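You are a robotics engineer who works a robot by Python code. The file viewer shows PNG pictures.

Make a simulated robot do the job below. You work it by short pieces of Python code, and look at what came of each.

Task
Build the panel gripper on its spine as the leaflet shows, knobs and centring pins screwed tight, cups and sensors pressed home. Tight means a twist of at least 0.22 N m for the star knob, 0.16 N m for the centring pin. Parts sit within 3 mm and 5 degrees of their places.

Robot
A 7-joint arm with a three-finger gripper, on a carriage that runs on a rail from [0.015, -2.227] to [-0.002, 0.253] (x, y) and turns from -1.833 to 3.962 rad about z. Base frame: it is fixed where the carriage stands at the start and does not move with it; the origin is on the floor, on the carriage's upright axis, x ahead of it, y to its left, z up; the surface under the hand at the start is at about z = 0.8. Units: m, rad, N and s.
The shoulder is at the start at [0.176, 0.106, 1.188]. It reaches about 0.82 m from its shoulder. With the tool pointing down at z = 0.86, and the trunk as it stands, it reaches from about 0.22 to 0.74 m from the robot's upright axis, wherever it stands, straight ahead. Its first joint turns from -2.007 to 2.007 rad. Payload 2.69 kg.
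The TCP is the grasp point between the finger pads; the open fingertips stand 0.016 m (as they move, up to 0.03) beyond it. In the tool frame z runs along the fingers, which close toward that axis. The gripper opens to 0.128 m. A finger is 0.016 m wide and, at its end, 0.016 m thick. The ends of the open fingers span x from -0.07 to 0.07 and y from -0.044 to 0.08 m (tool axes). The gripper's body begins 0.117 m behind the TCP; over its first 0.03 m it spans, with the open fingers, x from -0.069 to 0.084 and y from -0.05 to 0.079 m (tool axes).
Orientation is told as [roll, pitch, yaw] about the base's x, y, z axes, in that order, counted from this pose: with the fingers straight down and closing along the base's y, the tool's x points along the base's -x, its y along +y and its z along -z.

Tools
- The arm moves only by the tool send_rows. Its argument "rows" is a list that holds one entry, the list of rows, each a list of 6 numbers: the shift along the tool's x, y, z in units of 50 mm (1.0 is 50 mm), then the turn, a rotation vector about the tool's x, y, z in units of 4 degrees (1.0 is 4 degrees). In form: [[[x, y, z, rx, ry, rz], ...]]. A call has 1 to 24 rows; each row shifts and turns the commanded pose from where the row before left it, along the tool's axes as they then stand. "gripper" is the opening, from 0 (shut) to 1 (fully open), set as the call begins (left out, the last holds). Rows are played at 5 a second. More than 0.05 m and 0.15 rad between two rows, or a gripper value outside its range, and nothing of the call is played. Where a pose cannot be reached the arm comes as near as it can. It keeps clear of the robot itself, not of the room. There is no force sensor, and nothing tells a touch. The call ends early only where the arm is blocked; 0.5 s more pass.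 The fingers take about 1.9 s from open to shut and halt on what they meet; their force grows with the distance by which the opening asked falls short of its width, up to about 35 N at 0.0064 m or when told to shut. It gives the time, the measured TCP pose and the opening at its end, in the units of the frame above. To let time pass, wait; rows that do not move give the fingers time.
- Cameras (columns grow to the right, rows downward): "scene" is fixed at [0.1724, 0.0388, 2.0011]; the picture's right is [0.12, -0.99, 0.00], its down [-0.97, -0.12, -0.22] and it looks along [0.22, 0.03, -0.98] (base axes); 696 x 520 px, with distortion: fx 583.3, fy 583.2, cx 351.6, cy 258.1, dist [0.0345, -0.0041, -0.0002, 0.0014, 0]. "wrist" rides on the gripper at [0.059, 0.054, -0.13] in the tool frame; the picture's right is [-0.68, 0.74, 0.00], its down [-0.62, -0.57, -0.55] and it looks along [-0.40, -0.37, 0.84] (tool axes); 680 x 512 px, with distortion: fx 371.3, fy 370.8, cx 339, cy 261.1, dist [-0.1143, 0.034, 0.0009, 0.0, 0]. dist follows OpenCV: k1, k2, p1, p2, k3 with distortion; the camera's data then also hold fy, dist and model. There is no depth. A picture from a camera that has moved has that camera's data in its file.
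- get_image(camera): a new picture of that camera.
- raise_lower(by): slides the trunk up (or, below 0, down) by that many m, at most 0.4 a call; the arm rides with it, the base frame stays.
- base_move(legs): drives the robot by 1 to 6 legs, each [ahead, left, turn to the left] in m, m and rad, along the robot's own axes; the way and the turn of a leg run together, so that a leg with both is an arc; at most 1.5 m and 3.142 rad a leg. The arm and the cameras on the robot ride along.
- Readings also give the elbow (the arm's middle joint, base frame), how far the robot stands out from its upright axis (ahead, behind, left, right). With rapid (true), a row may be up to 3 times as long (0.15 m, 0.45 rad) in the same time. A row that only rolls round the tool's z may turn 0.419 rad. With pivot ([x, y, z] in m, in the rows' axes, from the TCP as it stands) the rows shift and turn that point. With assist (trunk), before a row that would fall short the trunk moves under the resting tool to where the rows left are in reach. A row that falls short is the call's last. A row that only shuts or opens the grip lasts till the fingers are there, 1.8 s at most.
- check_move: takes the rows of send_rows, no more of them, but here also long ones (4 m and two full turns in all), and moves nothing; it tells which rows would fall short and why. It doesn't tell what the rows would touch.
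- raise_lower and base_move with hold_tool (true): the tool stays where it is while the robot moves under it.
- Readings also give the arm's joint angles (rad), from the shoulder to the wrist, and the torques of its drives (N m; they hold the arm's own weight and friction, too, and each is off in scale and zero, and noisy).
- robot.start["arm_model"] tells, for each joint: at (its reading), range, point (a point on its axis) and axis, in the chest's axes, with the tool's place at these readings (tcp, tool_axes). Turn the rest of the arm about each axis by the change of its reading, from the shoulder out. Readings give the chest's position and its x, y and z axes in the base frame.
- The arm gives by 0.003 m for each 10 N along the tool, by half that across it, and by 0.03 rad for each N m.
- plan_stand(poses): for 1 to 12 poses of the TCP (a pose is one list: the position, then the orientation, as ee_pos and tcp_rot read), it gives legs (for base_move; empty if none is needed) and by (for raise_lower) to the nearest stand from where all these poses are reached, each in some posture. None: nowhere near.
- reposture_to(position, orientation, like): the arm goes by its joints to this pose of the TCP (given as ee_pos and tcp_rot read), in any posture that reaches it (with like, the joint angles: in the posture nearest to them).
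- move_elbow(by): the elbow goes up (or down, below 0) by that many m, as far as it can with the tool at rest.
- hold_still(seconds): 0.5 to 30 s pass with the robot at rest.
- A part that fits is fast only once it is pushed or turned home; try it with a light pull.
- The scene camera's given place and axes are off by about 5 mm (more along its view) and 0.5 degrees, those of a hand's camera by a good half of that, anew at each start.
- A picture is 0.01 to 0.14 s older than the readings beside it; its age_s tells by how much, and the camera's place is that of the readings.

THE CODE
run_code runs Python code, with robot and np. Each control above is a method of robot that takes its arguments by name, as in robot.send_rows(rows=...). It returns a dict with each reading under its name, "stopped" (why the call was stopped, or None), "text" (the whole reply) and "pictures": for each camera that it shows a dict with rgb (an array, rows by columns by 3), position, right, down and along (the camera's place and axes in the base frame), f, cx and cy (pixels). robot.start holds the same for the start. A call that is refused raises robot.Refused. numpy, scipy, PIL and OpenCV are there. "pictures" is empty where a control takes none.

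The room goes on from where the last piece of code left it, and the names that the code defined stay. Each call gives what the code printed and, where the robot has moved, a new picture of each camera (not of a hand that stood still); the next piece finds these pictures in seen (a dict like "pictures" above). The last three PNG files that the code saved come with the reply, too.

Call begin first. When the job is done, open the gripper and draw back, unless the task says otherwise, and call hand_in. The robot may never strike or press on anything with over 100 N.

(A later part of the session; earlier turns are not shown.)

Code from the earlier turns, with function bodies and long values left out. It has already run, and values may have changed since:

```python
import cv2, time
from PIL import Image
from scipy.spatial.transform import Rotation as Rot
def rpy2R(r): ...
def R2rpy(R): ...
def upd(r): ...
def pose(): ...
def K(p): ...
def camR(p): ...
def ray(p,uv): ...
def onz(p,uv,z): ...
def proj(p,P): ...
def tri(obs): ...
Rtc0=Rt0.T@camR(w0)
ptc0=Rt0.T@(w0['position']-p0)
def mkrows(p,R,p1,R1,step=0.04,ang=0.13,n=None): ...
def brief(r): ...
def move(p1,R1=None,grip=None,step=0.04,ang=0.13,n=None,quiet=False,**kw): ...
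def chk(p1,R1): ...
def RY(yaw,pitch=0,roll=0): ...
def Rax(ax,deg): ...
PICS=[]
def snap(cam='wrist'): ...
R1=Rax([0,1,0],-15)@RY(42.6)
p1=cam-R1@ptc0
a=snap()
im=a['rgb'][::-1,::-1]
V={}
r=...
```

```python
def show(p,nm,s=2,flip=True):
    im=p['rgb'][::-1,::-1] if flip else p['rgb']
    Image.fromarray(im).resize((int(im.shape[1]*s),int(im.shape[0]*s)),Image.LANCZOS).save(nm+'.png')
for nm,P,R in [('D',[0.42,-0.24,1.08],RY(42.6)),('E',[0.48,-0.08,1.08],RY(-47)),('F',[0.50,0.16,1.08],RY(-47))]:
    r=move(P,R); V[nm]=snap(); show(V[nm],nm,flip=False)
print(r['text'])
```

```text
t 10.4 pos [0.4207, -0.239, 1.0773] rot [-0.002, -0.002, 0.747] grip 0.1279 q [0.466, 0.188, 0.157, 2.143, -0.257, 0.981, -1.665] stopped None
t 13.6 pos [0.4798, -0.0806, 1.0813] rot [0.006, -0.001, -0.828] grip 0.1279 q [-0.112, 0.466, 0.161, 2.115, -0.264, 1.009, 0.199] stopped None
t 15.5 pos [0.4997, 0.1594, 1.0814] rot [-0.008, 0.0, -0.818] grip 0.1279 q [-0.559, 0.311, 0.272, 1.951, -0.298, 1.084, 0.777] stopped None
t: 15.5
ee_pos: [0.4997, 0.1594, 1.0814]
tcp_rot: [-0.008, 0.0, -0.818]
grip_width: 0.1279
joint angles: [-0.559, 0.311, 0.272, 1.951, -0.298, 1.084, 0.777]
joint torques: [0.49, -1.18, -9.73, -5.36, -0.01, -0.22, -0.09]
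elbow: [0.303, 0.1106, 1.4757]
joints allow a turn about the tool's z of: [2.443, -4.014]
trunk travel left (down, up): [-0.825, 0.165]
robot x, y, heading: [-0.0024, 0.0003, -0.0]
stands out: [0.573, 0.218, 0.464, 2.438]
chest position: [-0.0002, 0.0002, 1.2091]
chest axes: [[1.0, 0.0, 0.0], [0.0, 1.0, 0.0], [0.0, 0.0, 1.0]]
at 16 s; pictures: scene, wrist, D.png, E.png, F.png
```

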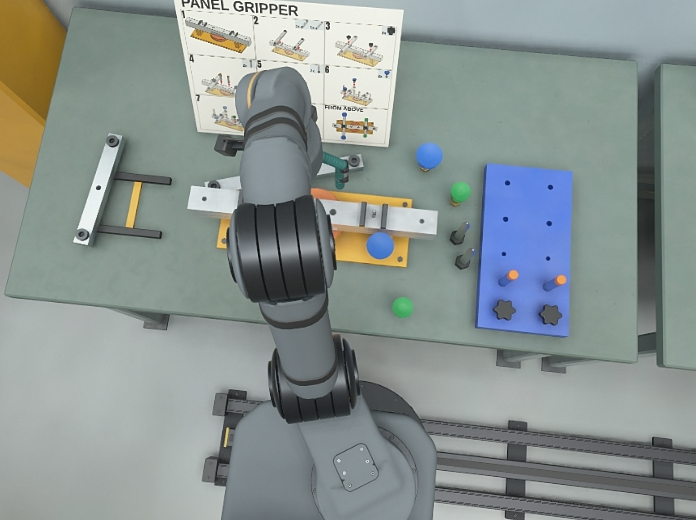

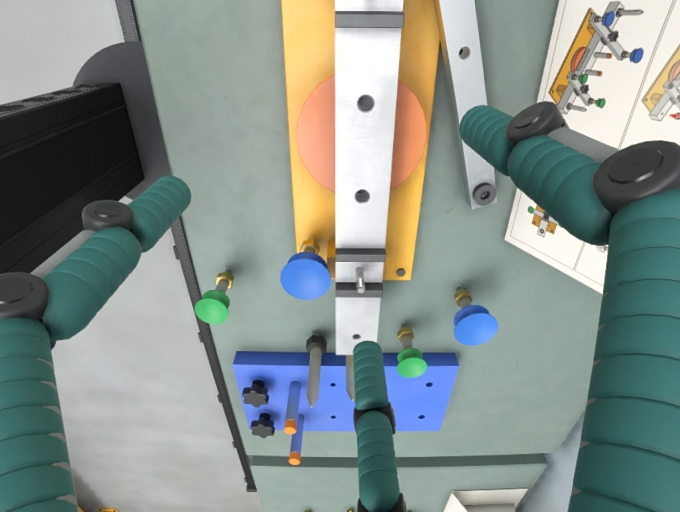

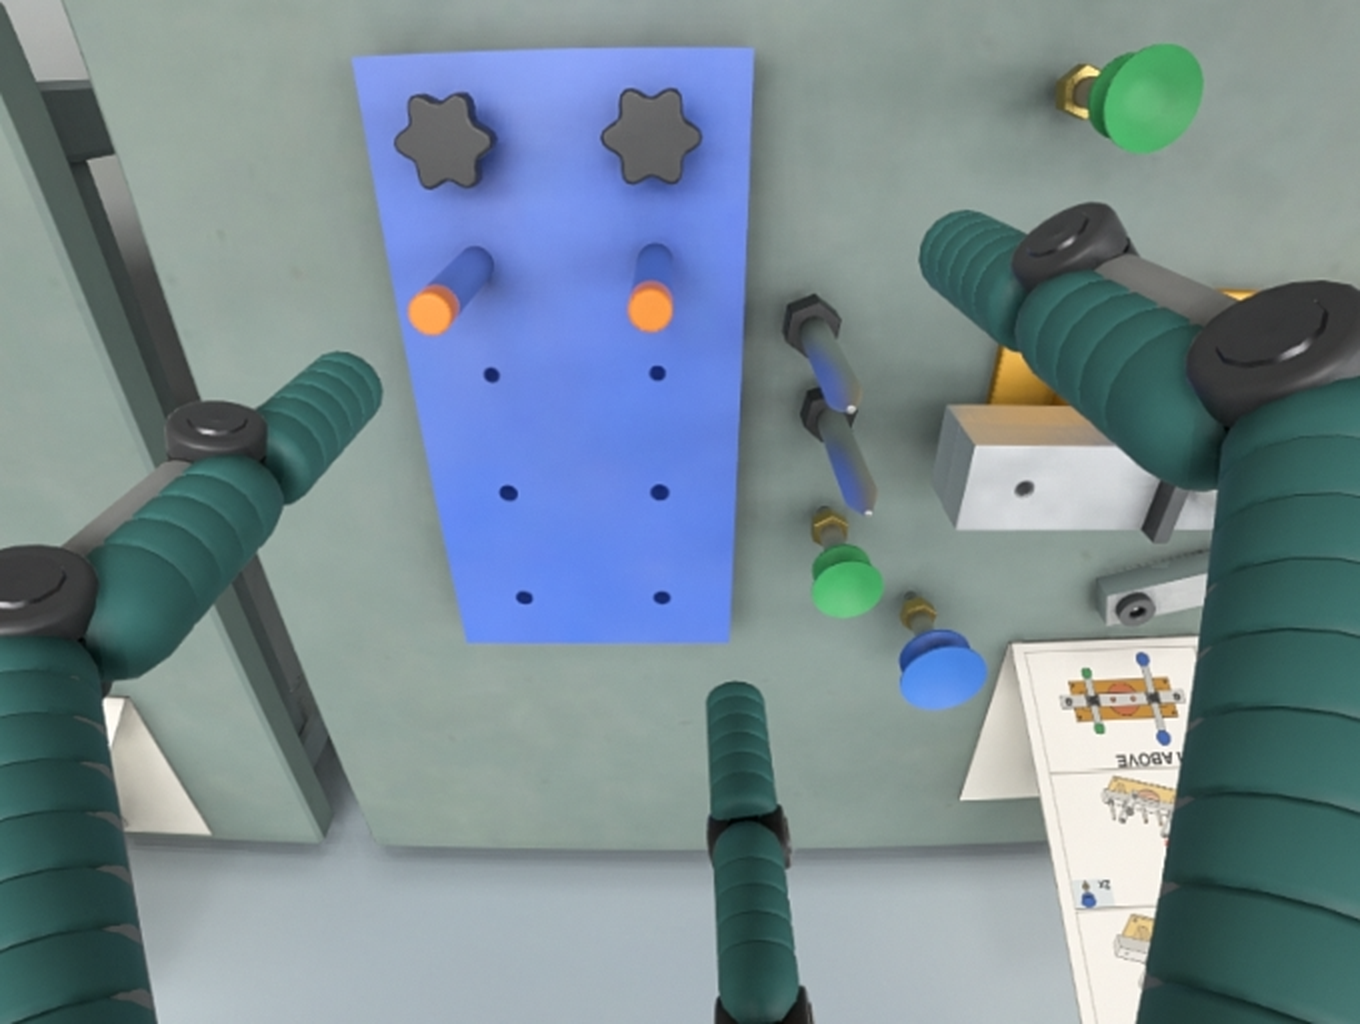

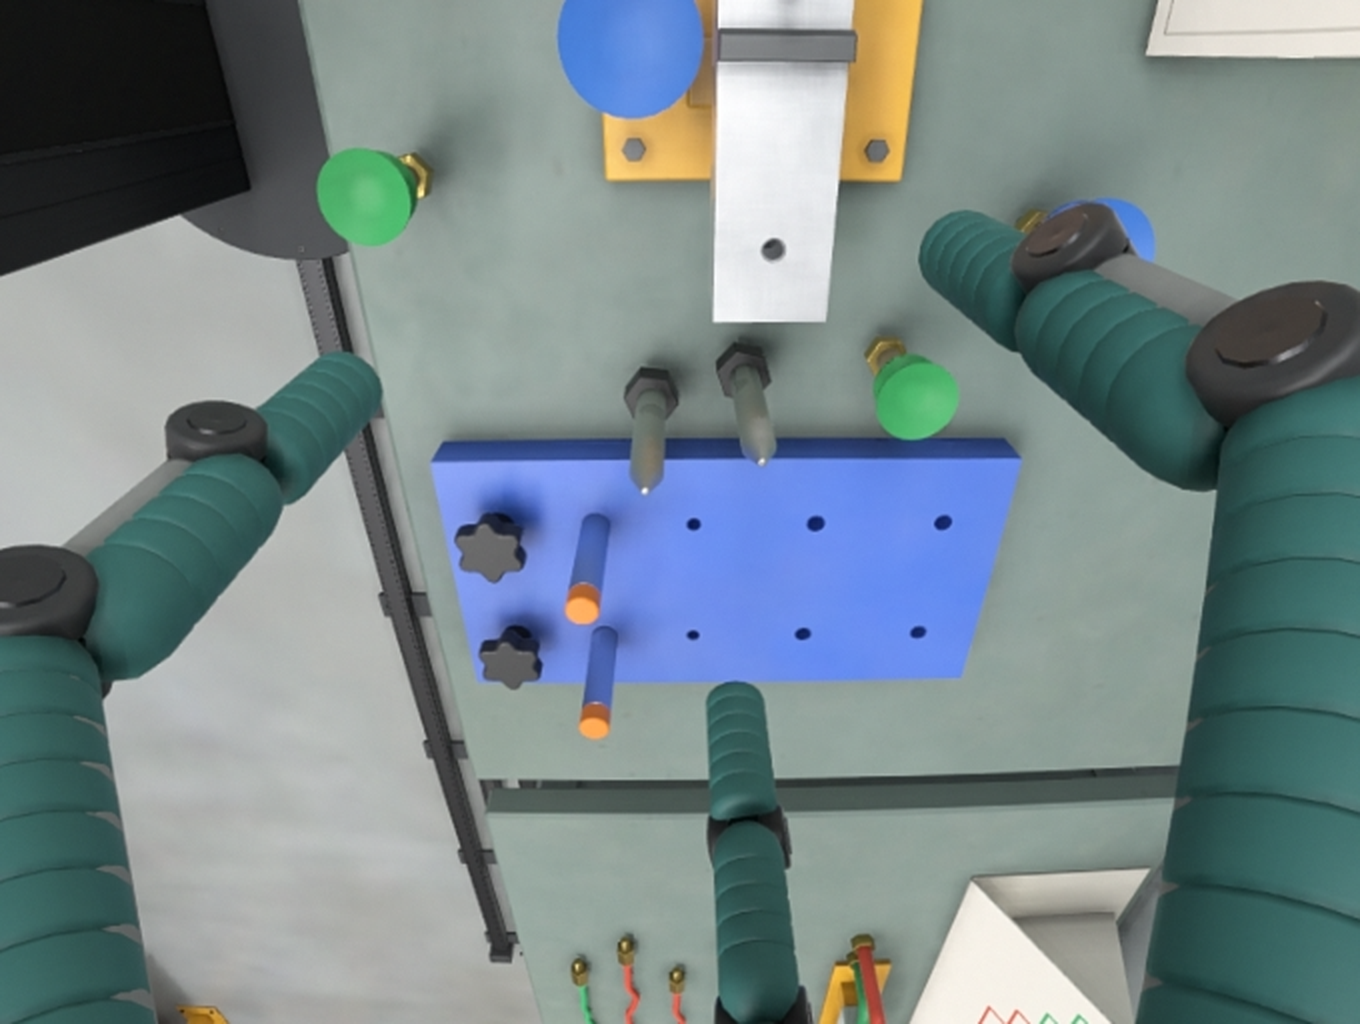

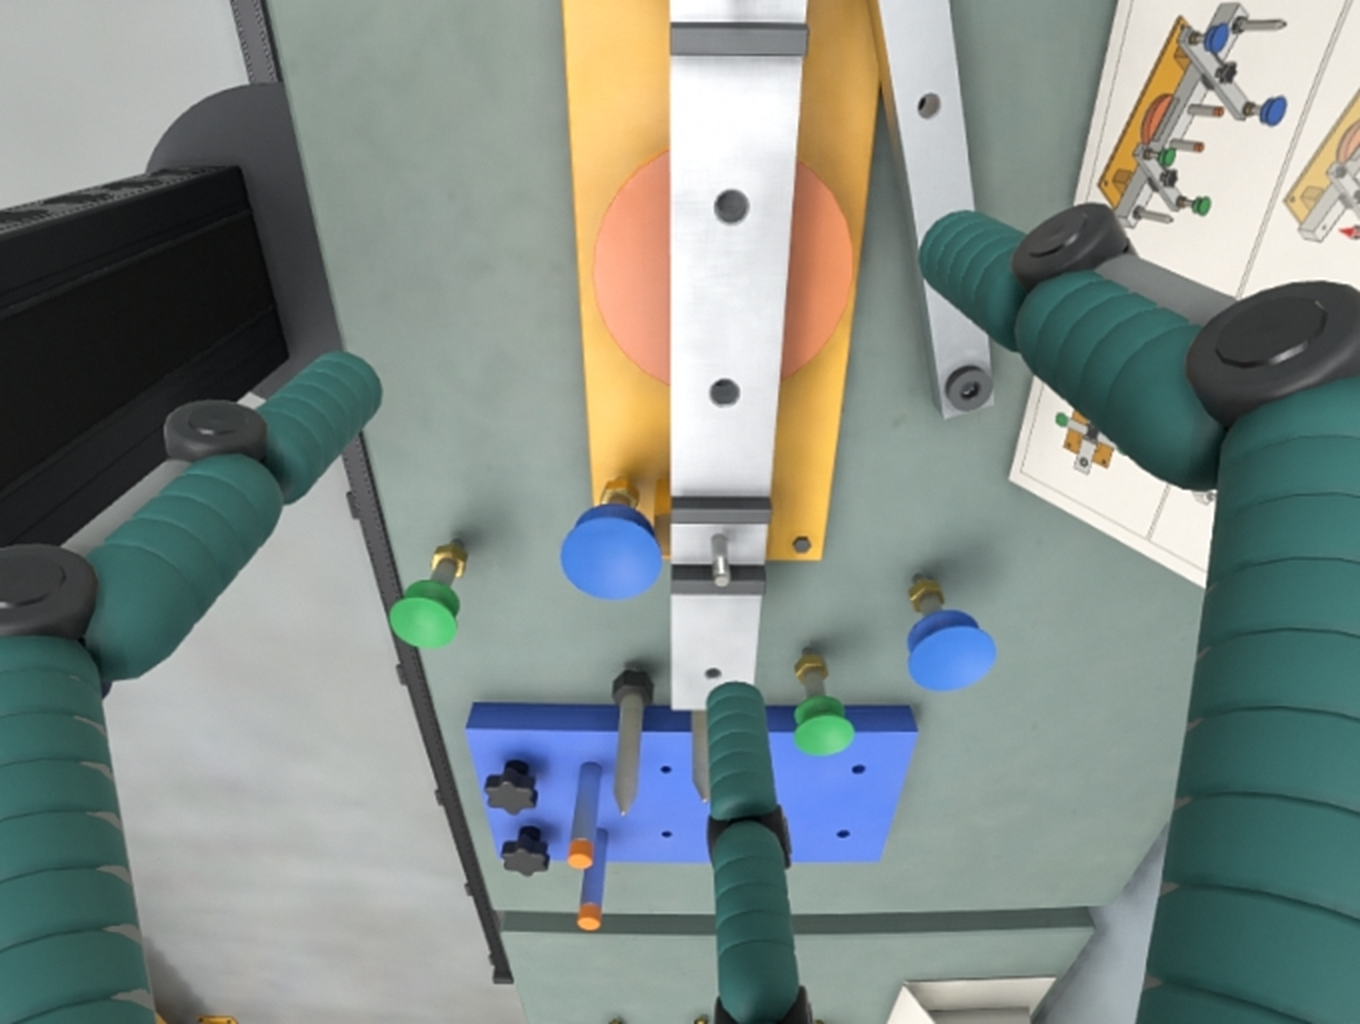

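```python
for nm,P,R in [('G',[0.56,0.10,1.10],RY(-137)),('H',[0.56,-0.2,1.10],RY(-137))]:
    r=move(P,R); V[nm]=snap(); show(V[nm],nm,flip=False)
for p in PICS:
    print(p['id'], p['tR'].T@(p['position']-p['tp']), Rot.from_matrix(Rtc0.T@p['tR'].T@camR(p)).as_rotvec(), p['age_s'])
print(repr(V['H']['position']),repr(V['H']['right'].tolist()))
```

```text
t 18.5 pos [0.5593, 0.1011, 1.0999] rot [-0.006, 0.006, -2.394] grip 0.1279 q [-0.597, 0.569, 0.414, 1.644, -0.346, 1.276, 2.063] stopped None
t 20.6 pos [0.5623, -0.1989, 1.1003] rot [0.002, -0.001, -2.388] grip 0.1279 q [-0.065, 0.609, 0.534, 1.435, -0.393, 1.384, 1.45] stopped None
0 [ 0.0596  0.0527 -0.1307] [ 0. -0.  0.] 0.024
1 [ 0.0604  0.0544 -0.1299] [-0.0021 -0.0038  0.0009] 0.024
2 [ 0.0591  0.0536 -0.1318] [ 0.0001 -0.0042 -0.0007] 0.042
3 [ 0.0605  0.0537 -0.1319] [ 0.0018 -0.0013  0.0007] 0.026
4 [ 0.0606  0.0543 -0.1314] [-0.0008 -0.002   0.0009] 0.037
5 [ 0.0584  0.0535 -0.1311] [-0.0011 -0.0033  0.0013] 0.037
6 [ 0.059   0.0554 -0.1312] [ 0.0011 -0.0029  0.0008] 0.038
7 [ 0.0591  0.0546 -0.1314] [ 0.0013 -0.003   0.0004] 0.039
8 [ 0.0594  0.0557 -0.1303] [ 0.001  -0.0015  0.0031] 0.023
9 [ 0.0588  0.056  -0.1312] [ 0.0021 -0.0034 -0.0003] 0.024
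array([ 0.6434, -0.1992,  1.2316]) [0.011, -0.9999, 0.0007]
at 21 s; pictures: scene, wrist, G.png, H.png
```

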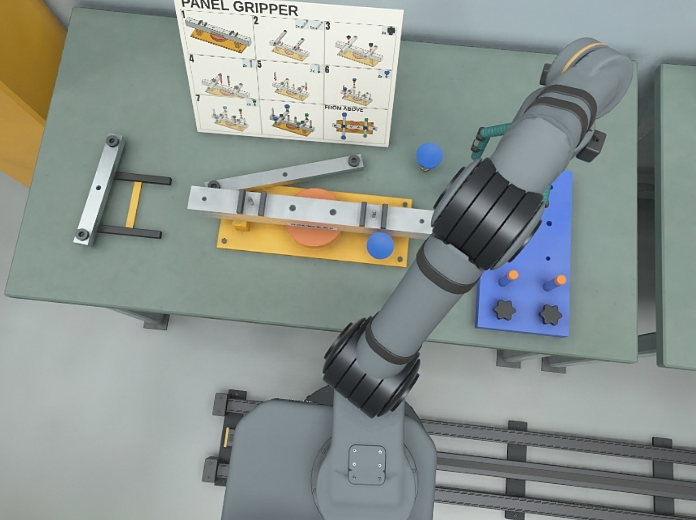

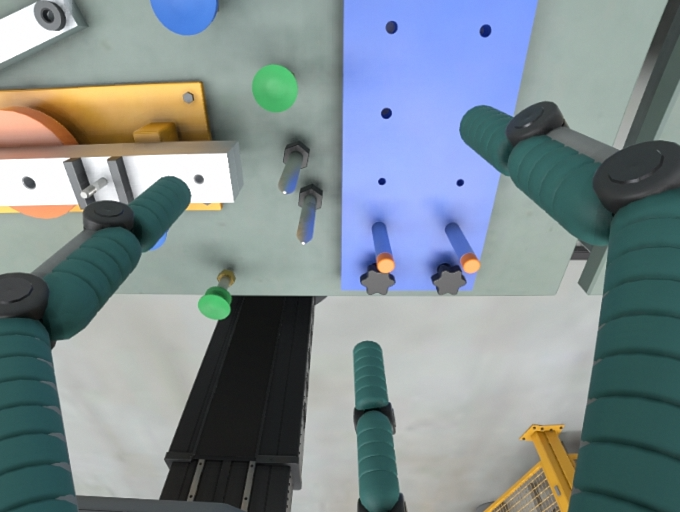

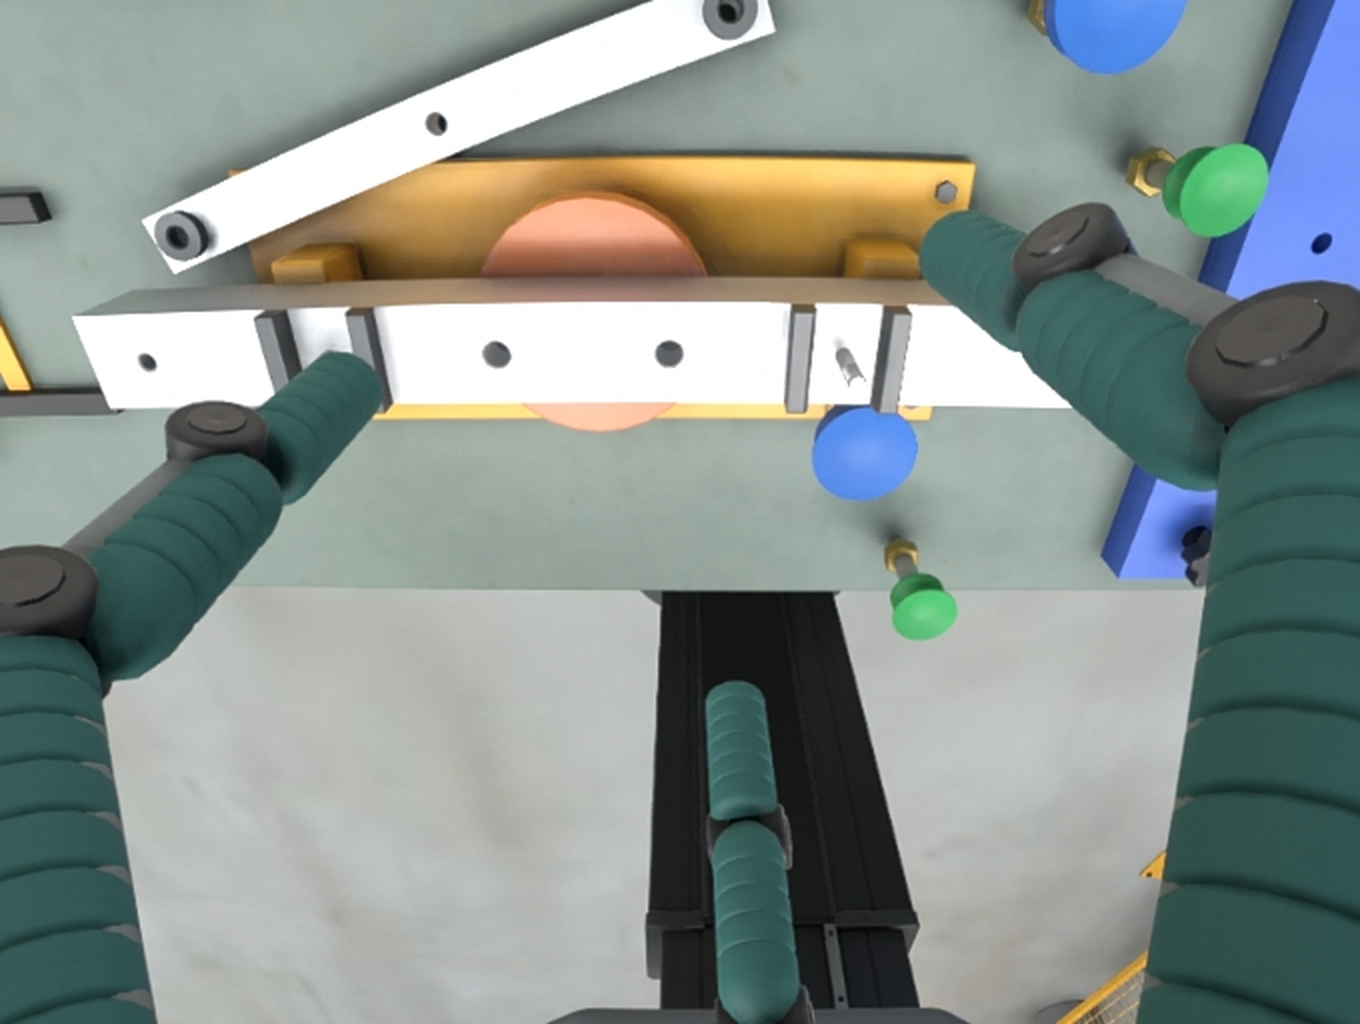

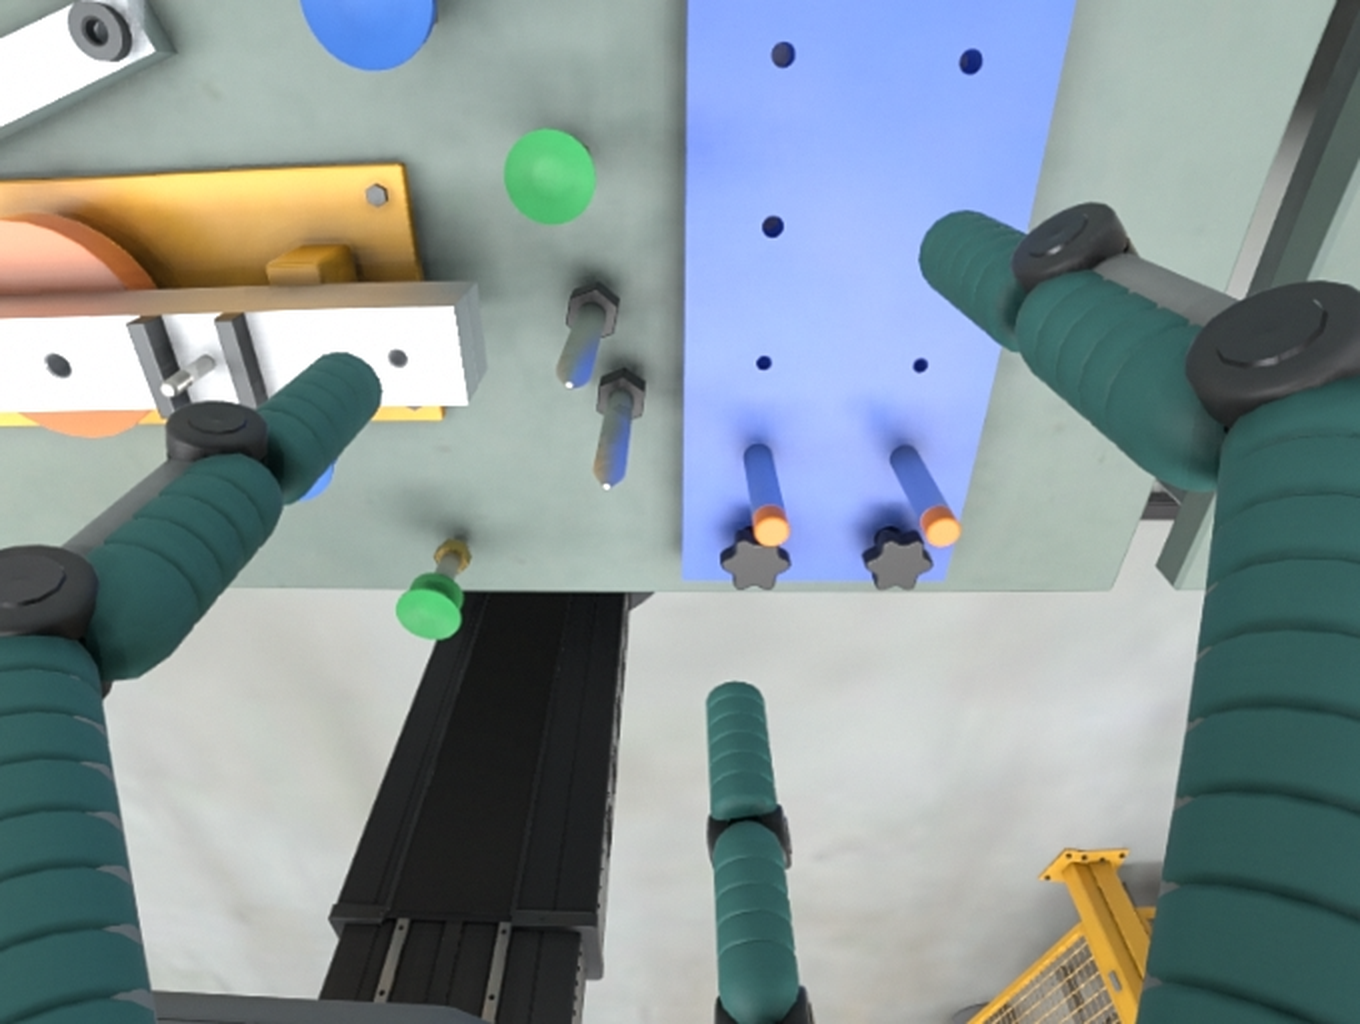

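```python
from scipy import ndimage as ndi
from scipy.optimize import least_squares
def blob(p,uv,r=10,frac=0.5,dbg=False):
    U=4; u,v=uv; im=p['rgb']; 
    u0,v0=int(round(u))-r,int(round(v))-r
    if u0<0 or v0<0 or u0+2*r+1>im.shape[1] or v0+2*r+1>im.shape[0]: return None
    c=im[v0:v0+2*r+1,u0:u0+2*r+1].astype(np.float32)
    c=cv2.resize(c,None,fx=U,fy=U,interpolation=cv2.INTER_CUBIC)
    yy,xx=np.mgrid[:c.shape[0],:c.shape[1]]; cc=(c.shape[0]-1)/2; rr=np.hypot(xx-cc,yy-cc)/U
    bg=np.median(c[(rr>r*0.75)&(rr<r)],axis=0)
    d=(bg-c).mean(2) if True else 0
    d=np.maximum(d,0.6*np.abs(bg-c).max(2)*(d>0))
    pk=np.percentile(d[rr<r*0.5],85)
    m=(d>pk*frac)&(rr<r); lab,n=ndi.label(m)
    if n==0: return None
    sc=[((lab==i)&(rr<r*0.55)).sum() for i in range(1,n+1)]; m=lab==(np.argmax(sc)+1)
    pts=np.c_[xx[m],yy[m]].astype(np.int32); h=cv2.convexHull(pts); M=cv2.moments(h)
    if M['m00']==0: return None
    cx,cy=M['m10']/M['m00'],M['m01']/M['m00']
    return np.array([u0+(cx+0.5)/U-0.5,v0+(cy+0.5)/U-0.5]), np.sqrt(M['m00']/np.pi)/U
def fl(x,y,s=2): return ((1360*s/2-x)/s-0.5+0,(1024*s/2-y)/s-0.5)   # flipped view -> raw
def nf(x,y,s=2): return (x/s-0.5+0.5/s,y/s-0.5+0.5/s)
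V['0']=PICS[0]; V['L']=PICS[1]
man={
'0':dict(hL=(380,102),h1=(269,205),h2=(228,244),hR=(156.5,315),bNL=(323,70),Lm=(343,213),bFR=(216,290)),
'L':dict(Lm=(330,18.5)),
'A':dict(hL=fl(954,479),Sm=fl(511,519)),
'B':dict(hL=fl(455,544),h1=fl(818,543),h2=fl(980,542),hR=fl(1303,538),bNL=fl(535,720),Lm=fl(729,469)),
'C':dict(h1=fl(302,533),h2=fl(459,533),hR=fl(821,533),bNR=fl(751,710),Lm=fl(335,463),r31=fl(1048,425),r11=fl(1120,640),r12=fl(1264,635)),
'D':dict(hR=nf(1024,488),r11=nf(657,373),r12=nf(491,375),r21=nf(659,492),r22=nf(508,493),r31=nf(661,597),r32=nf(524,597)),
'E':dict(hR=nf(773,249),bNR=nf(634,149),bFR=nf(877,151),r11=nf(693,524),r12=nf(693,635),r21=nf(815,523),r22=nf(802,634),r31=nf(942,522),r32=nf(918,632)),
'F':dict(h1=nf(731,206),h2=nf(724,392),hR=nf(712,673),bFR=nf(801,544),Lm=nf(928,105),r11=nf(666,769),r12=nf(667,834),r31=nf(858,769),r32=nf(843,833)),
'G':dict(hL=nf(147,362),h1=nf(496,354),h2=nf(669,353),bFR=nf(946,191),Lm=nf(436,123),r21=nf(1321,243)),
'H':dict(h2=nf(58,365),hR=nf(397,357),bFR=nf(376,195),r11=nf(763,362),r12=nf(920,365),r21=nf(772,226),r31=nf(783,54),r32=nf(971,61)),
}
OBS=[]
tiles=[]
for v,d in man.items():
    for f,uv in d.items():
        b=blob(V[v],uv,r=12 if f in('h1','h2') else 9)
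        if b is None: continue
        OBS.append((V[v]['id'],f,b[0]))
        if np.linalg.norm(b[0]-uv)>1: print(v,f,uv,b)
def BA(OBS,mode='cam',freepose=None,verbose=True):
    names=sorted({o[1] for o in OBS}); names=[n for n in names if sum(o[1]==n for o in OBS)>1]
    O=[o for o in OBS if o[1] in names]; ids=sorted({o[0] for o in O})
    X0=np.array([tri([(PICS[i],uv) for i,f,uv in O if f==n])[0] for n in names])
    def cams(x):
        out={}
        for k,i in enumerate(ids):
            p=dict(PICS[i])
            if mode=='cam': R=camR(p); t=np.array(p['position'])
            else: R=p['tR']@Rtc0; t=p['tp']+p['tR']@ptc0
            t=t+R@x[3:6]; R=R@Rot.from_rotvec(x[:3]).as_matrix()
            if freepose:
                e=x[6+3*len(names)+6*k:][:6]; t=t+e[3:]; R=Rot.from_rotvec(e[:3]).as_matrix()@R
            p['position']=t; p['right'],p['down'],p['along']=R.T; out[i]=p
        return out
    def res(x):
        C=cams(x); X=x[6:6+3*len(names)].reshape(-1,3)
        r=[(proj(C[i],X[names.index(f)])-uv)/0.25 for i,f,uv in O]
        r=np.concatenate(r)
        ex=[x[:3]/0.01,x[3:6]/0.005]
        if freepose: ex.append((x[6+3*len(names):].reshape(-1,6)/np.array([freepose[0]]*3+[freepose[1]]*3)).ravel())
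        return np.concatenate([r]+ex)
    x0=np.r_[np.zeros(6),X0.ravel(),np.zeros(6*len(ids) if freepose else 0)]
    s=least_squares(res,x0,loss='soft_l1',f_scale=2,x_scale=0.001)
    r=s.fun[:2*len(O)]*0.25
    if verbose:
        print(mode,freepose,'rms px',r.std(),'corr',s.x[:6],'sd',np.sqrt(np.diag(np.linalg.inv(s.jac.T@s.jac)))[:6])
        if freepose: print(s.x[6+3*len(names):].reshape(-1,6))
    return s.x[:6],dict(zip(names,s.x[6:6+3*len(names)].reshape(-1,3))),[(o[0],o[1],np.round(e,2)) for o,e in zip(O,r.reshape(-1,2))]
for mode in('cam','tool'):
    c,X,rr=BA(OBS,mode)
c,X,rr=BA(OBS,'cam')
for k,v in X.items(): print(k,v)
print([r for r in rr if np.abs(r[2]).max()>0.6])
```

```text
0 hR (156.5, 315) (array([157.7096, 312.1124]), np.float64(2.3811540999374174))
0 Lm (343, 213) (array([341.9572, 212.504 ]), np.float64(3.0691991128389757))
0 bFR (216, 290) (array([216.6022, 289.0406]), np.float64(3.237951802633666))
G bFR (472.75, 95.25) (array([472.198 ,  97.2223]), np.float64(6.7090243212539225))
cam None rms px 0.527140228194381 corr [-0.0022  0.0029  0.0014 -0.0006 -0.0026  0.0036] sd [0.0008 0.0006 0.0004 0.0003 0.0006 0.0008]
tool None rms px 0.46742749246020765 corr [-0.0023 -0.0012  0.002   0.0017 -0.0053  0.0043] sd [0.0006 0.0006 0.0004 0.0003 0.0006 0.0009]
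cam None rms px 0.527140228194381 corr [-0.0022  0.0029  0.0014 -0.0006 -0.0026  0.0036] sd [0.0008 0.0006 0.0004 0.0003 0.0006 0.0008]
Lm [0.6133 0.2206 0.8283]
bFR [ 0.5797 -0.0394  0.8125]
bNL [0.4585 0.3293 0.8128]
bNR [ 0.4608 -0.0399  0.8114]
h1 [0.5193 0.1851 0.8993]
h2 [0.5195 0.1051 0.8993]
hL [0.5182 0.3598 0.8987]
hR [ 0.5205 -0.0696  0.8994]
r11 [ 0.4917 -0.2498  0.8287]
r12 [ 0.4923 -0.3395  0.8289]
r21 [ 0.5664 -0.2492  0.8303]
r22 [ 0.5676 -0.3389  0.8297]
r31 [ 0.6465 -0.2489  0.829 ]
r32 [ 0.647  -0.3385  0.8297]
[(2, 'hL', array([0.18, 0.75])), (4, 'hR', array([0.63, 0.01])), (5, 'hR', array([ 0.39, -1.94])), (5, 'r11', array([ 0.17, -1.7 ])), (5, 'r12', array([-0.03, -1.73])), (5, 'r21', array([ 0.25, -0.97])), (5, 'r22', array([ 0.22, -0.79])), (5, 'r31', array([ 0.1, -1.3])), (5, 'r32', array([ 0.08, -0.96])), (6, 'hR', array([0.3, 0.9])), (6, 'r21', array([0.18, 1.  ])), (6, 'r22', array([0.64, 0.51])), (7, 'h1', array([-0.33,  1.21])), (7, 'h2', array([-0.64,  0.9 ])), (7, 'bFR', array([-0.86,  0.82])), (7, 'Lm', array([-0.53,  1.26])), (7, 'r31', array([-0.64,  0.39])), (7, 'r32', array([-0.61,  0.41])), (8, 'bFR', array([-0.33, -1.31])), (8, 'Lm', array([-0.62, -0.22])), (9, 'bFR', array([-0.82, -0.29]))]
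at 21 s; pictures: none, as the robot has not moved
```

```python
OBS=[o for o in OBS if not ((o[0],o[1]) in [(0,'hR'),(0,'bFR'),(8,'bFR')])]
for mode in('cam','tool'):
    c,X,rr=BA(OBS,mode,freepose=(0.0015,0.0008))
    for k,v in X.items(): print(k,v)
    print([r for r in rr if np.abs(r[2]).max()>0.5])
```

```text
cam (0.0015, 0.0008) rms px 0.04945878074358177 corr [-0.0002  0.0011 -0.0012  0.0004 -0.0005  0.0018] sd [0.0015 0.0012 0.0014 0.0005 0.002  0.0028]
[[ 0.0006  0.0001 -0.0003  0.0001  0.0002 -0.0003]
 [ 0.0003 -0.0002  0.0001  0.0002  0.0003  0.    ]
 [-0.0002 -0.0003  0.      0.0002 -0.0001  0.0002]
 [-0.0005  0.0002  0.0002 -0.0002  0.0001  0.0002]
 [ 0.0007 -0.     -0.0003  0.0005  0.     -0.0002]
 [ 0.0003  0.001  -0.0005 -0.0009  0.0001 -0.    ]
 [-0.0009 -0.0001  0.0009  0.0002 -0.0004  0.0002]
 [-0.0015  0.0003 -0.0005 -0.0005 -0.0005  0.    ]
 [ 0.0008 -0.0003  0.0011  0.      0.      0.    ]
 [ 0.0001 -0.0008 -0.0005  0.0005  0.0002 -0.0002]]
Lm [0.613  0.2208 0.8304]
bFR [ 0.5801 -0.0395  0.8144]
bNL [0.4582 0.3294 0.8142]
bNR [ 0.461  -0.0402  0.8146]
h1 [0.519  0.1851 0.902 ]
h2 [0.5196 0.1052 0.9022]
hL [0.5177 0.3601 0.9017]
hR [ 0.5207 -0.0696  0.9024]
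r11 [ 0.4922 -0.2496  0.8314]
r12 [ 0.4929 -0.3394  0.8315]
r21 [ 0.5671 -0.2492  0.8313]
r22 [ 0.5677 -0.339   0.8315]
r31 [ 0.647  -0.2486  0.8313]
r32 [ 0.6476 -0.3384  0.8315]
[]
tool (0.0015, 0.0008) rms px 0.05511775140306844 corr [-0.0003 -0.0012 -0.0003  0.0019 -0.0025  0.0015] sd [0.0015 0.0012 0.0014 0.0005 0.002  0.0028]
[[ 0.0003 -0.0001  0.0005  0.0002 -0.0001 -0.0007]
 [ 0.0002 -0.0003  0.0001  0.0002  0.0002  0.    ]
 [-0.0002 -0.0012  0.0004  0.0008  0.      0.0005]
 [-0.0003  0.001   0.0004 -0.0008  0.0002  0.0006]
 [ 0.0005  0.     -0.0004 -0.0001 -0.      0.0001]
 [ 0.0003 -0.0002 -0.0008  0.0001  0.      0.0002]
 [-0.0003  0.0002  0.0006  0.0002  0.      0.0001]
 [-0.0006  0.0009 -0.0008 -0.001  -0.0001  0.    ]
 [-0.0004 -0.0003 -0.0002 -0.     -0.0001 -0.0008]
 [ 0.0002 -0.0012  0.0002  0.0004 -0.0001 -0.0001]]
Lm [0.6125 0.2219 0.8285]
bFR [ 0.5795 -0.0388  0.8124]
bNL [0.4576 0.3308 0.8121]
bNR [ 0.4602 -0.0395  0.8126]
h1 [0.5184 0.1862 0.9001]
h2 [0.5189 0.1061 0.9002]
hL [0.5171 0.3615 0.8999]
hR [ 0.52   -0.0689  0.9005]
r11 [ 0.4914 -0.2493  0.8294]
r12 [ 0.4921 -0.3393  0.8296]
r21 [ 0.5665 -0.2489  0.8293]
r22 [ 0.5671 -0.3389  0.8295]
r31 [ 0.6465 -0.2482  0.8294]
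r32 [ 0.6471 -0.3382  0.8296]
[]
at 21 s; pictures: none, as the robot has not moved
```

```python
r=move([0.5,-0.2,1.25],RY(-47))
Rs=Rax([1,0,0],-80)@RY(90)
print(Rs)
chk([0.5,-0.25,1.42],Rs)
```

```text
t 23.7 pos [0.4983, -0.2004, 1.2486] rot [0.003, -0.008, -0.813] grip 0.1279 q [0.288, 0.208, 0.213, 1.307, -0.646, 1.97, -0.33] stopped None
[[-0.     -1.      0.    ]
 [-0.1736  0.     -0.9848]
 [ 0.9848 -0.     -0.1736]]
would fall short: row 4, 5, 6, 7, 8, 9, 10, 11, 12, 13 (row 4: joint 6 at its end (1 is at the shoulder); short by 0.004 m and 0.052 rad; another posture of the arm reaches the last pose; with assist the robot looks for a place from which the rows are in reach)
at 24 s; pictures: scene, wrist
```

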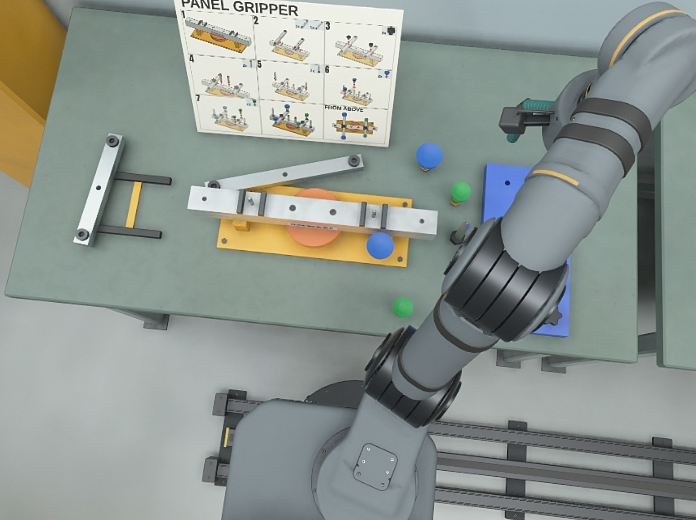

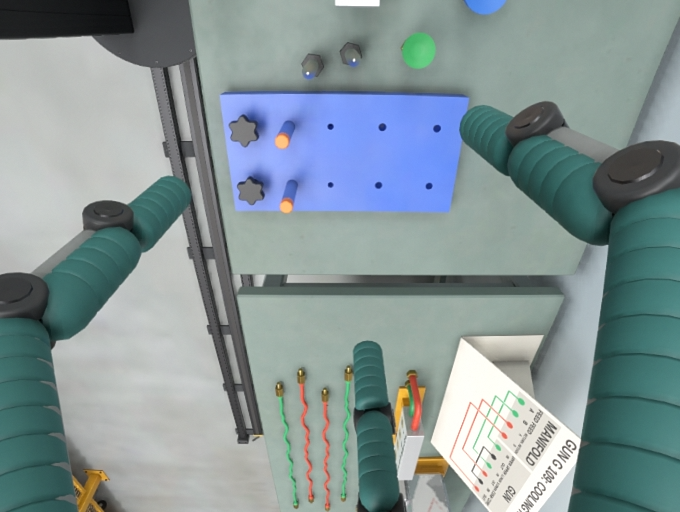

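```python
G={}
G[1.0]=snap()
for g in [0.7,0.5,0.35,0.2,0.1,0.0]:
    r=upd(robot.send_rows(rows=[[[0]*6]],gripper=g)); brief(r); G[g]=snap()
im=np.vstack([np.hstack([G[g]['rgb'] for g in gs]) for gs in ([0.7,0.5,0.35],[0.2,0.1,0.0])])
Image.fromarray(im).save('a.png')
```

```text
t 24.6 pos [0.4981, -0.2, 1.249] rot [0.002, 0.0, -0.819] grip 0.0901 q [0.29, 0.206, 0.22, 1.295, -0.654, 1.99, -0.333] stopped None
t 25.4 pos [0.4986, -0.2006, 1.249] rot [0.002, 0.0, -0.819] grip 0.0638 q [0.29, 0.206, 0.22, 1.295, -0.654, 1.99, -0.333] stopped None
t 26.2 pos [0.4986, -0.2006, 1.2491] rot [0.002, 0.0, -0.819] grip 0.0448 q [0.29, 0.206, 0.22, 1.295, -0.654, 1.99, -0.333] stopped None
t 27.0 pos [0.4986, -0.2006, 1.2491] rot [0.002, 0.0, -0.819] grip 0.0262 q [0.29, 0.206, 0.22, 1.295, -0.654, 1.99, -0.333] stopped None
t 27.8 pos [0.4986, -0.2006, 1.2491] rot [0.002, 0.0, -0.819] grip 0.0129 q [0.29, 0.206, 0.22, 1.295, -0.654, 1.99, -0.333] stopped None
t 28.4 pos [0.4986, -0.2006, 1.2491] rot [0.002, 0.0, -0.819] grip 0.0023 q [0.29, 0.206, 0.22, 1.295, -0.654, 1.99, -0.333] stopped None
at 28 s; pictures: scene, wrist
```

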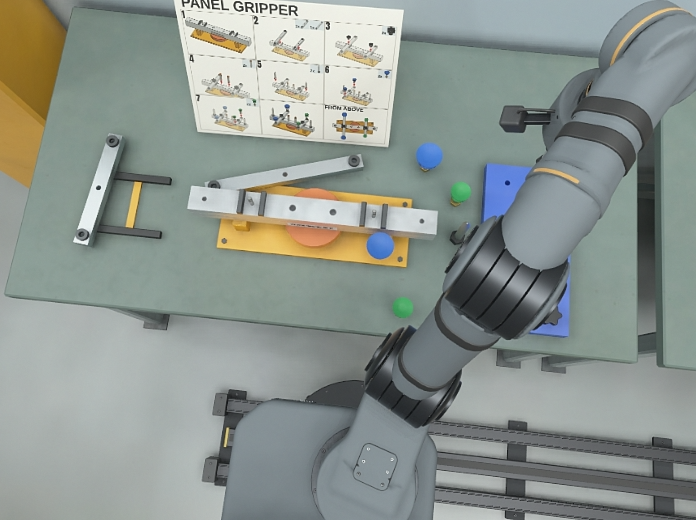

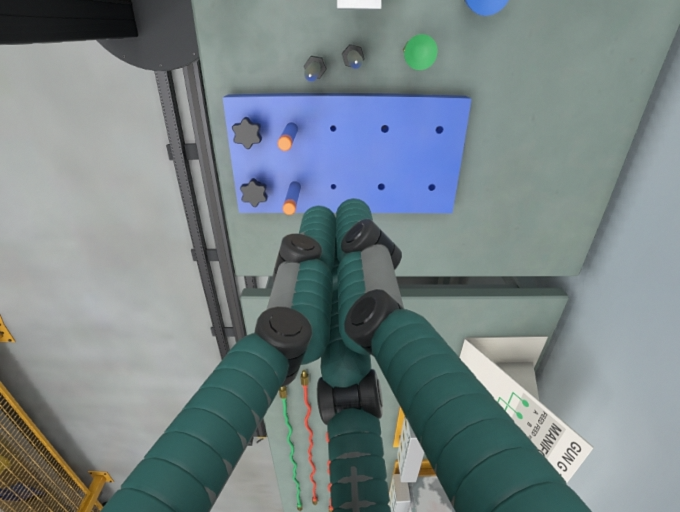

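View /workdir/runs/start0/a.png

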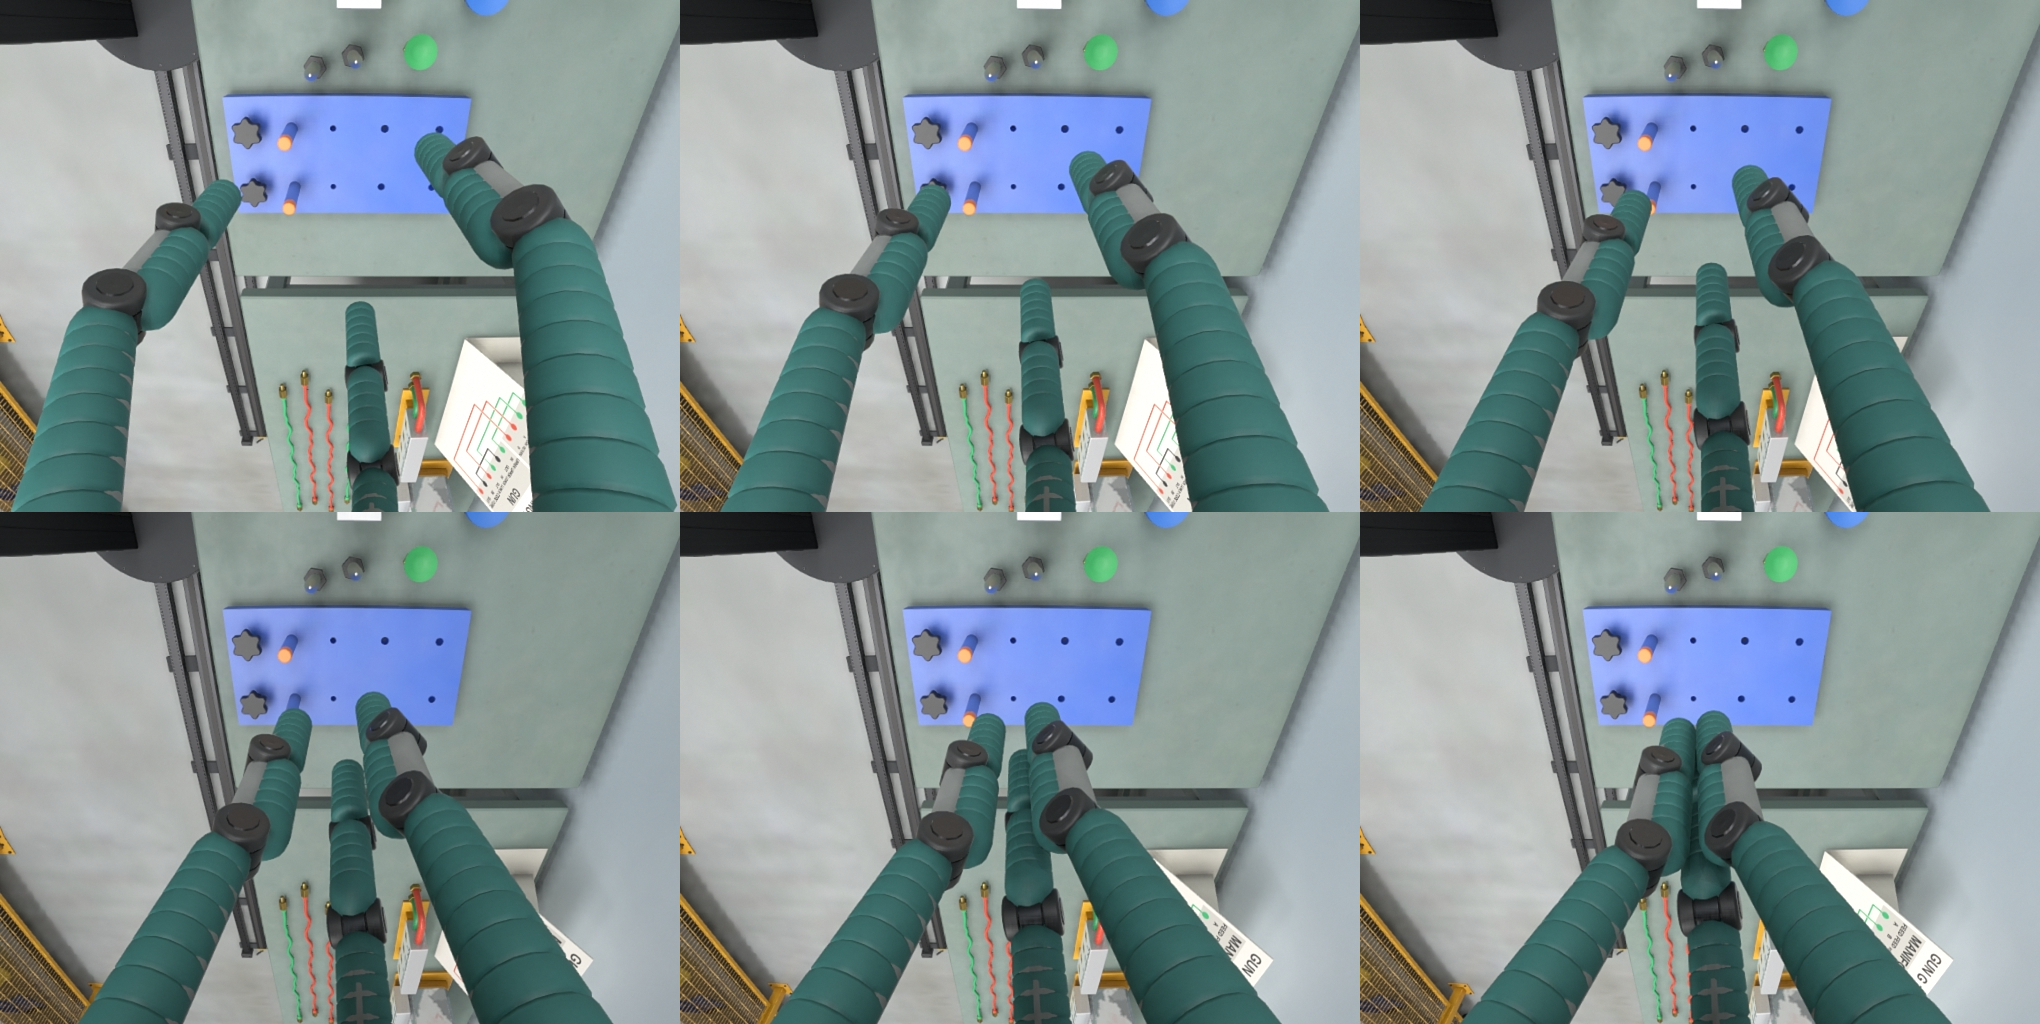

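```python
WP=[p for p in PICS if p['cam']=='wrist']
ptcN=np.mean([p['tR'].T@(p['position']-p['tp']) for p in PICS[:11]],0)
RtcN=Rot.from_matrix([p['tR'].T@camR(p) for p in PICS[:11]]).mean().as_matrix()
print(ptcN,RtcN)
def toolcam(pt=None,Rt=None):
    p=dict(PICS[0]); p['position']=ptcN if pt is None else pt; p['right'],p['down'],p['along']=(RtcN if Rt is None else Rt).T; return p
def crop(p,u,v,r,s=6,pts=None,lines=None,grid=True,ry=None):
    im=p['rgb']; ry=r if ry is None else ry
    u0,v0=int(round(u-r)),int(round(v-ry))
    M=np.array([[s,0,-(u0-0.5)*s-0.5],[0,s,-(v0-0.5)*s-0.5]],float)
    c=cv2.warpAffine(np.ascontiguousarray(im),M,(int(2*r*s),int(2*ry*s)),flags=cv2.INTER_CUBIC)
    T=lambda q:(np.atleast_2d(q)@M[:,:2].T+M[:,2])
    if lines is not None:
        for l in lines:
            col=(255,0,0)
            if isinstance(l,tuple): l,col=l
            cv2.polylines(c,[np.round(T(l)*16).astype(np.int32)],False,col,1,cv2.LINE_AA,4)
    if pts is not None:
        for q in T(pts): cv2.drawMarker(c,(int(round(q[0])),int(round(q[1]))),(255,0,255),cv2.MARKER_CROSS,9,1)
    if grid:
        st=10 if s>=4 else 50 if s<2.5 else 20
        for x in range((u0//st+1)*st,u0+int(2*r),st):
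            X=int(T([x,0])[0,0]); cv2.line(c,(X,0),(X,8),(255,255,0),1); cv2.putText(c,str(x),(X-12,20),0,0.4,(255,255,0),1)
        for y in range((v0//st+1)*st,v0+int(2*ry),st):
            Y=int(T([0,y])[0,1]); cv2.line(c,(0,Y),(8,Y),(255,255,0),1); cv2.putText(c,str(y),(10,Y+4),0,0.4,(255,255,0),1)
    return c
def save(im,nm='a'):
    im=Image.fromarray(np.ascontiguousarray(im))
    if max(im.size)>1900: f=1900/max(im.size); im=im.resize((int(im.size[0]*f),int(im.size[1]*f)),Image.LANCZOS)
    im.save(nm+'.png')
def circ(c,r,n=48,ax=(0,0,1)):
    ax=np.array(ax,float); ax/=np.linalg.norm(ax); e1=np.cross(ax,[0,1,0.]); 
    if np.linalg.norm(e1)<0.1: e1=np.cross(ax,[1,0,0.])
    e1/=np.linalg.norm(e1); e2=np.cross(ax,e1); t=np.linspace(0,2*np.pi,n+1)
    return np.array(c)+r*(np.outer(np.cos(t),e1)+np.outer(np.sin(t),e2))
tc=toolcam()
ims=[]
for g,zt in [(1.0,0.016),(0.35,0.03)]:
    p=G[g]; row=[]
    for a in (330,210,90):
        r=p['grip']/2+0.008; c=np.array([r*np.cos(np.radians(a)),r*np.sin(np.radians(a)),0])
        L=[proj(tc,circ(c+[0,0,z],0.008)) for z in (zt-0.008,0,-0.02)]
        u,v=proj(tc,c+[0,0,0.005]); row.append(crop(p,u,v,55,5,lines=L,pts=proj(tc,[c+[0,0,zt]])))
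    ims.append(np.hstack(row))
save(np.vstack(ims))
```

```text
[ 0.0594  0.0544 -0.1311] [[-0.6765 -0.6158 -0.4039]
 [ 0.7365 -0.5656 -0.3711]
 [ 0.0001 -0.5485  0.8361]]
at 28 s; pictures: a.png
```

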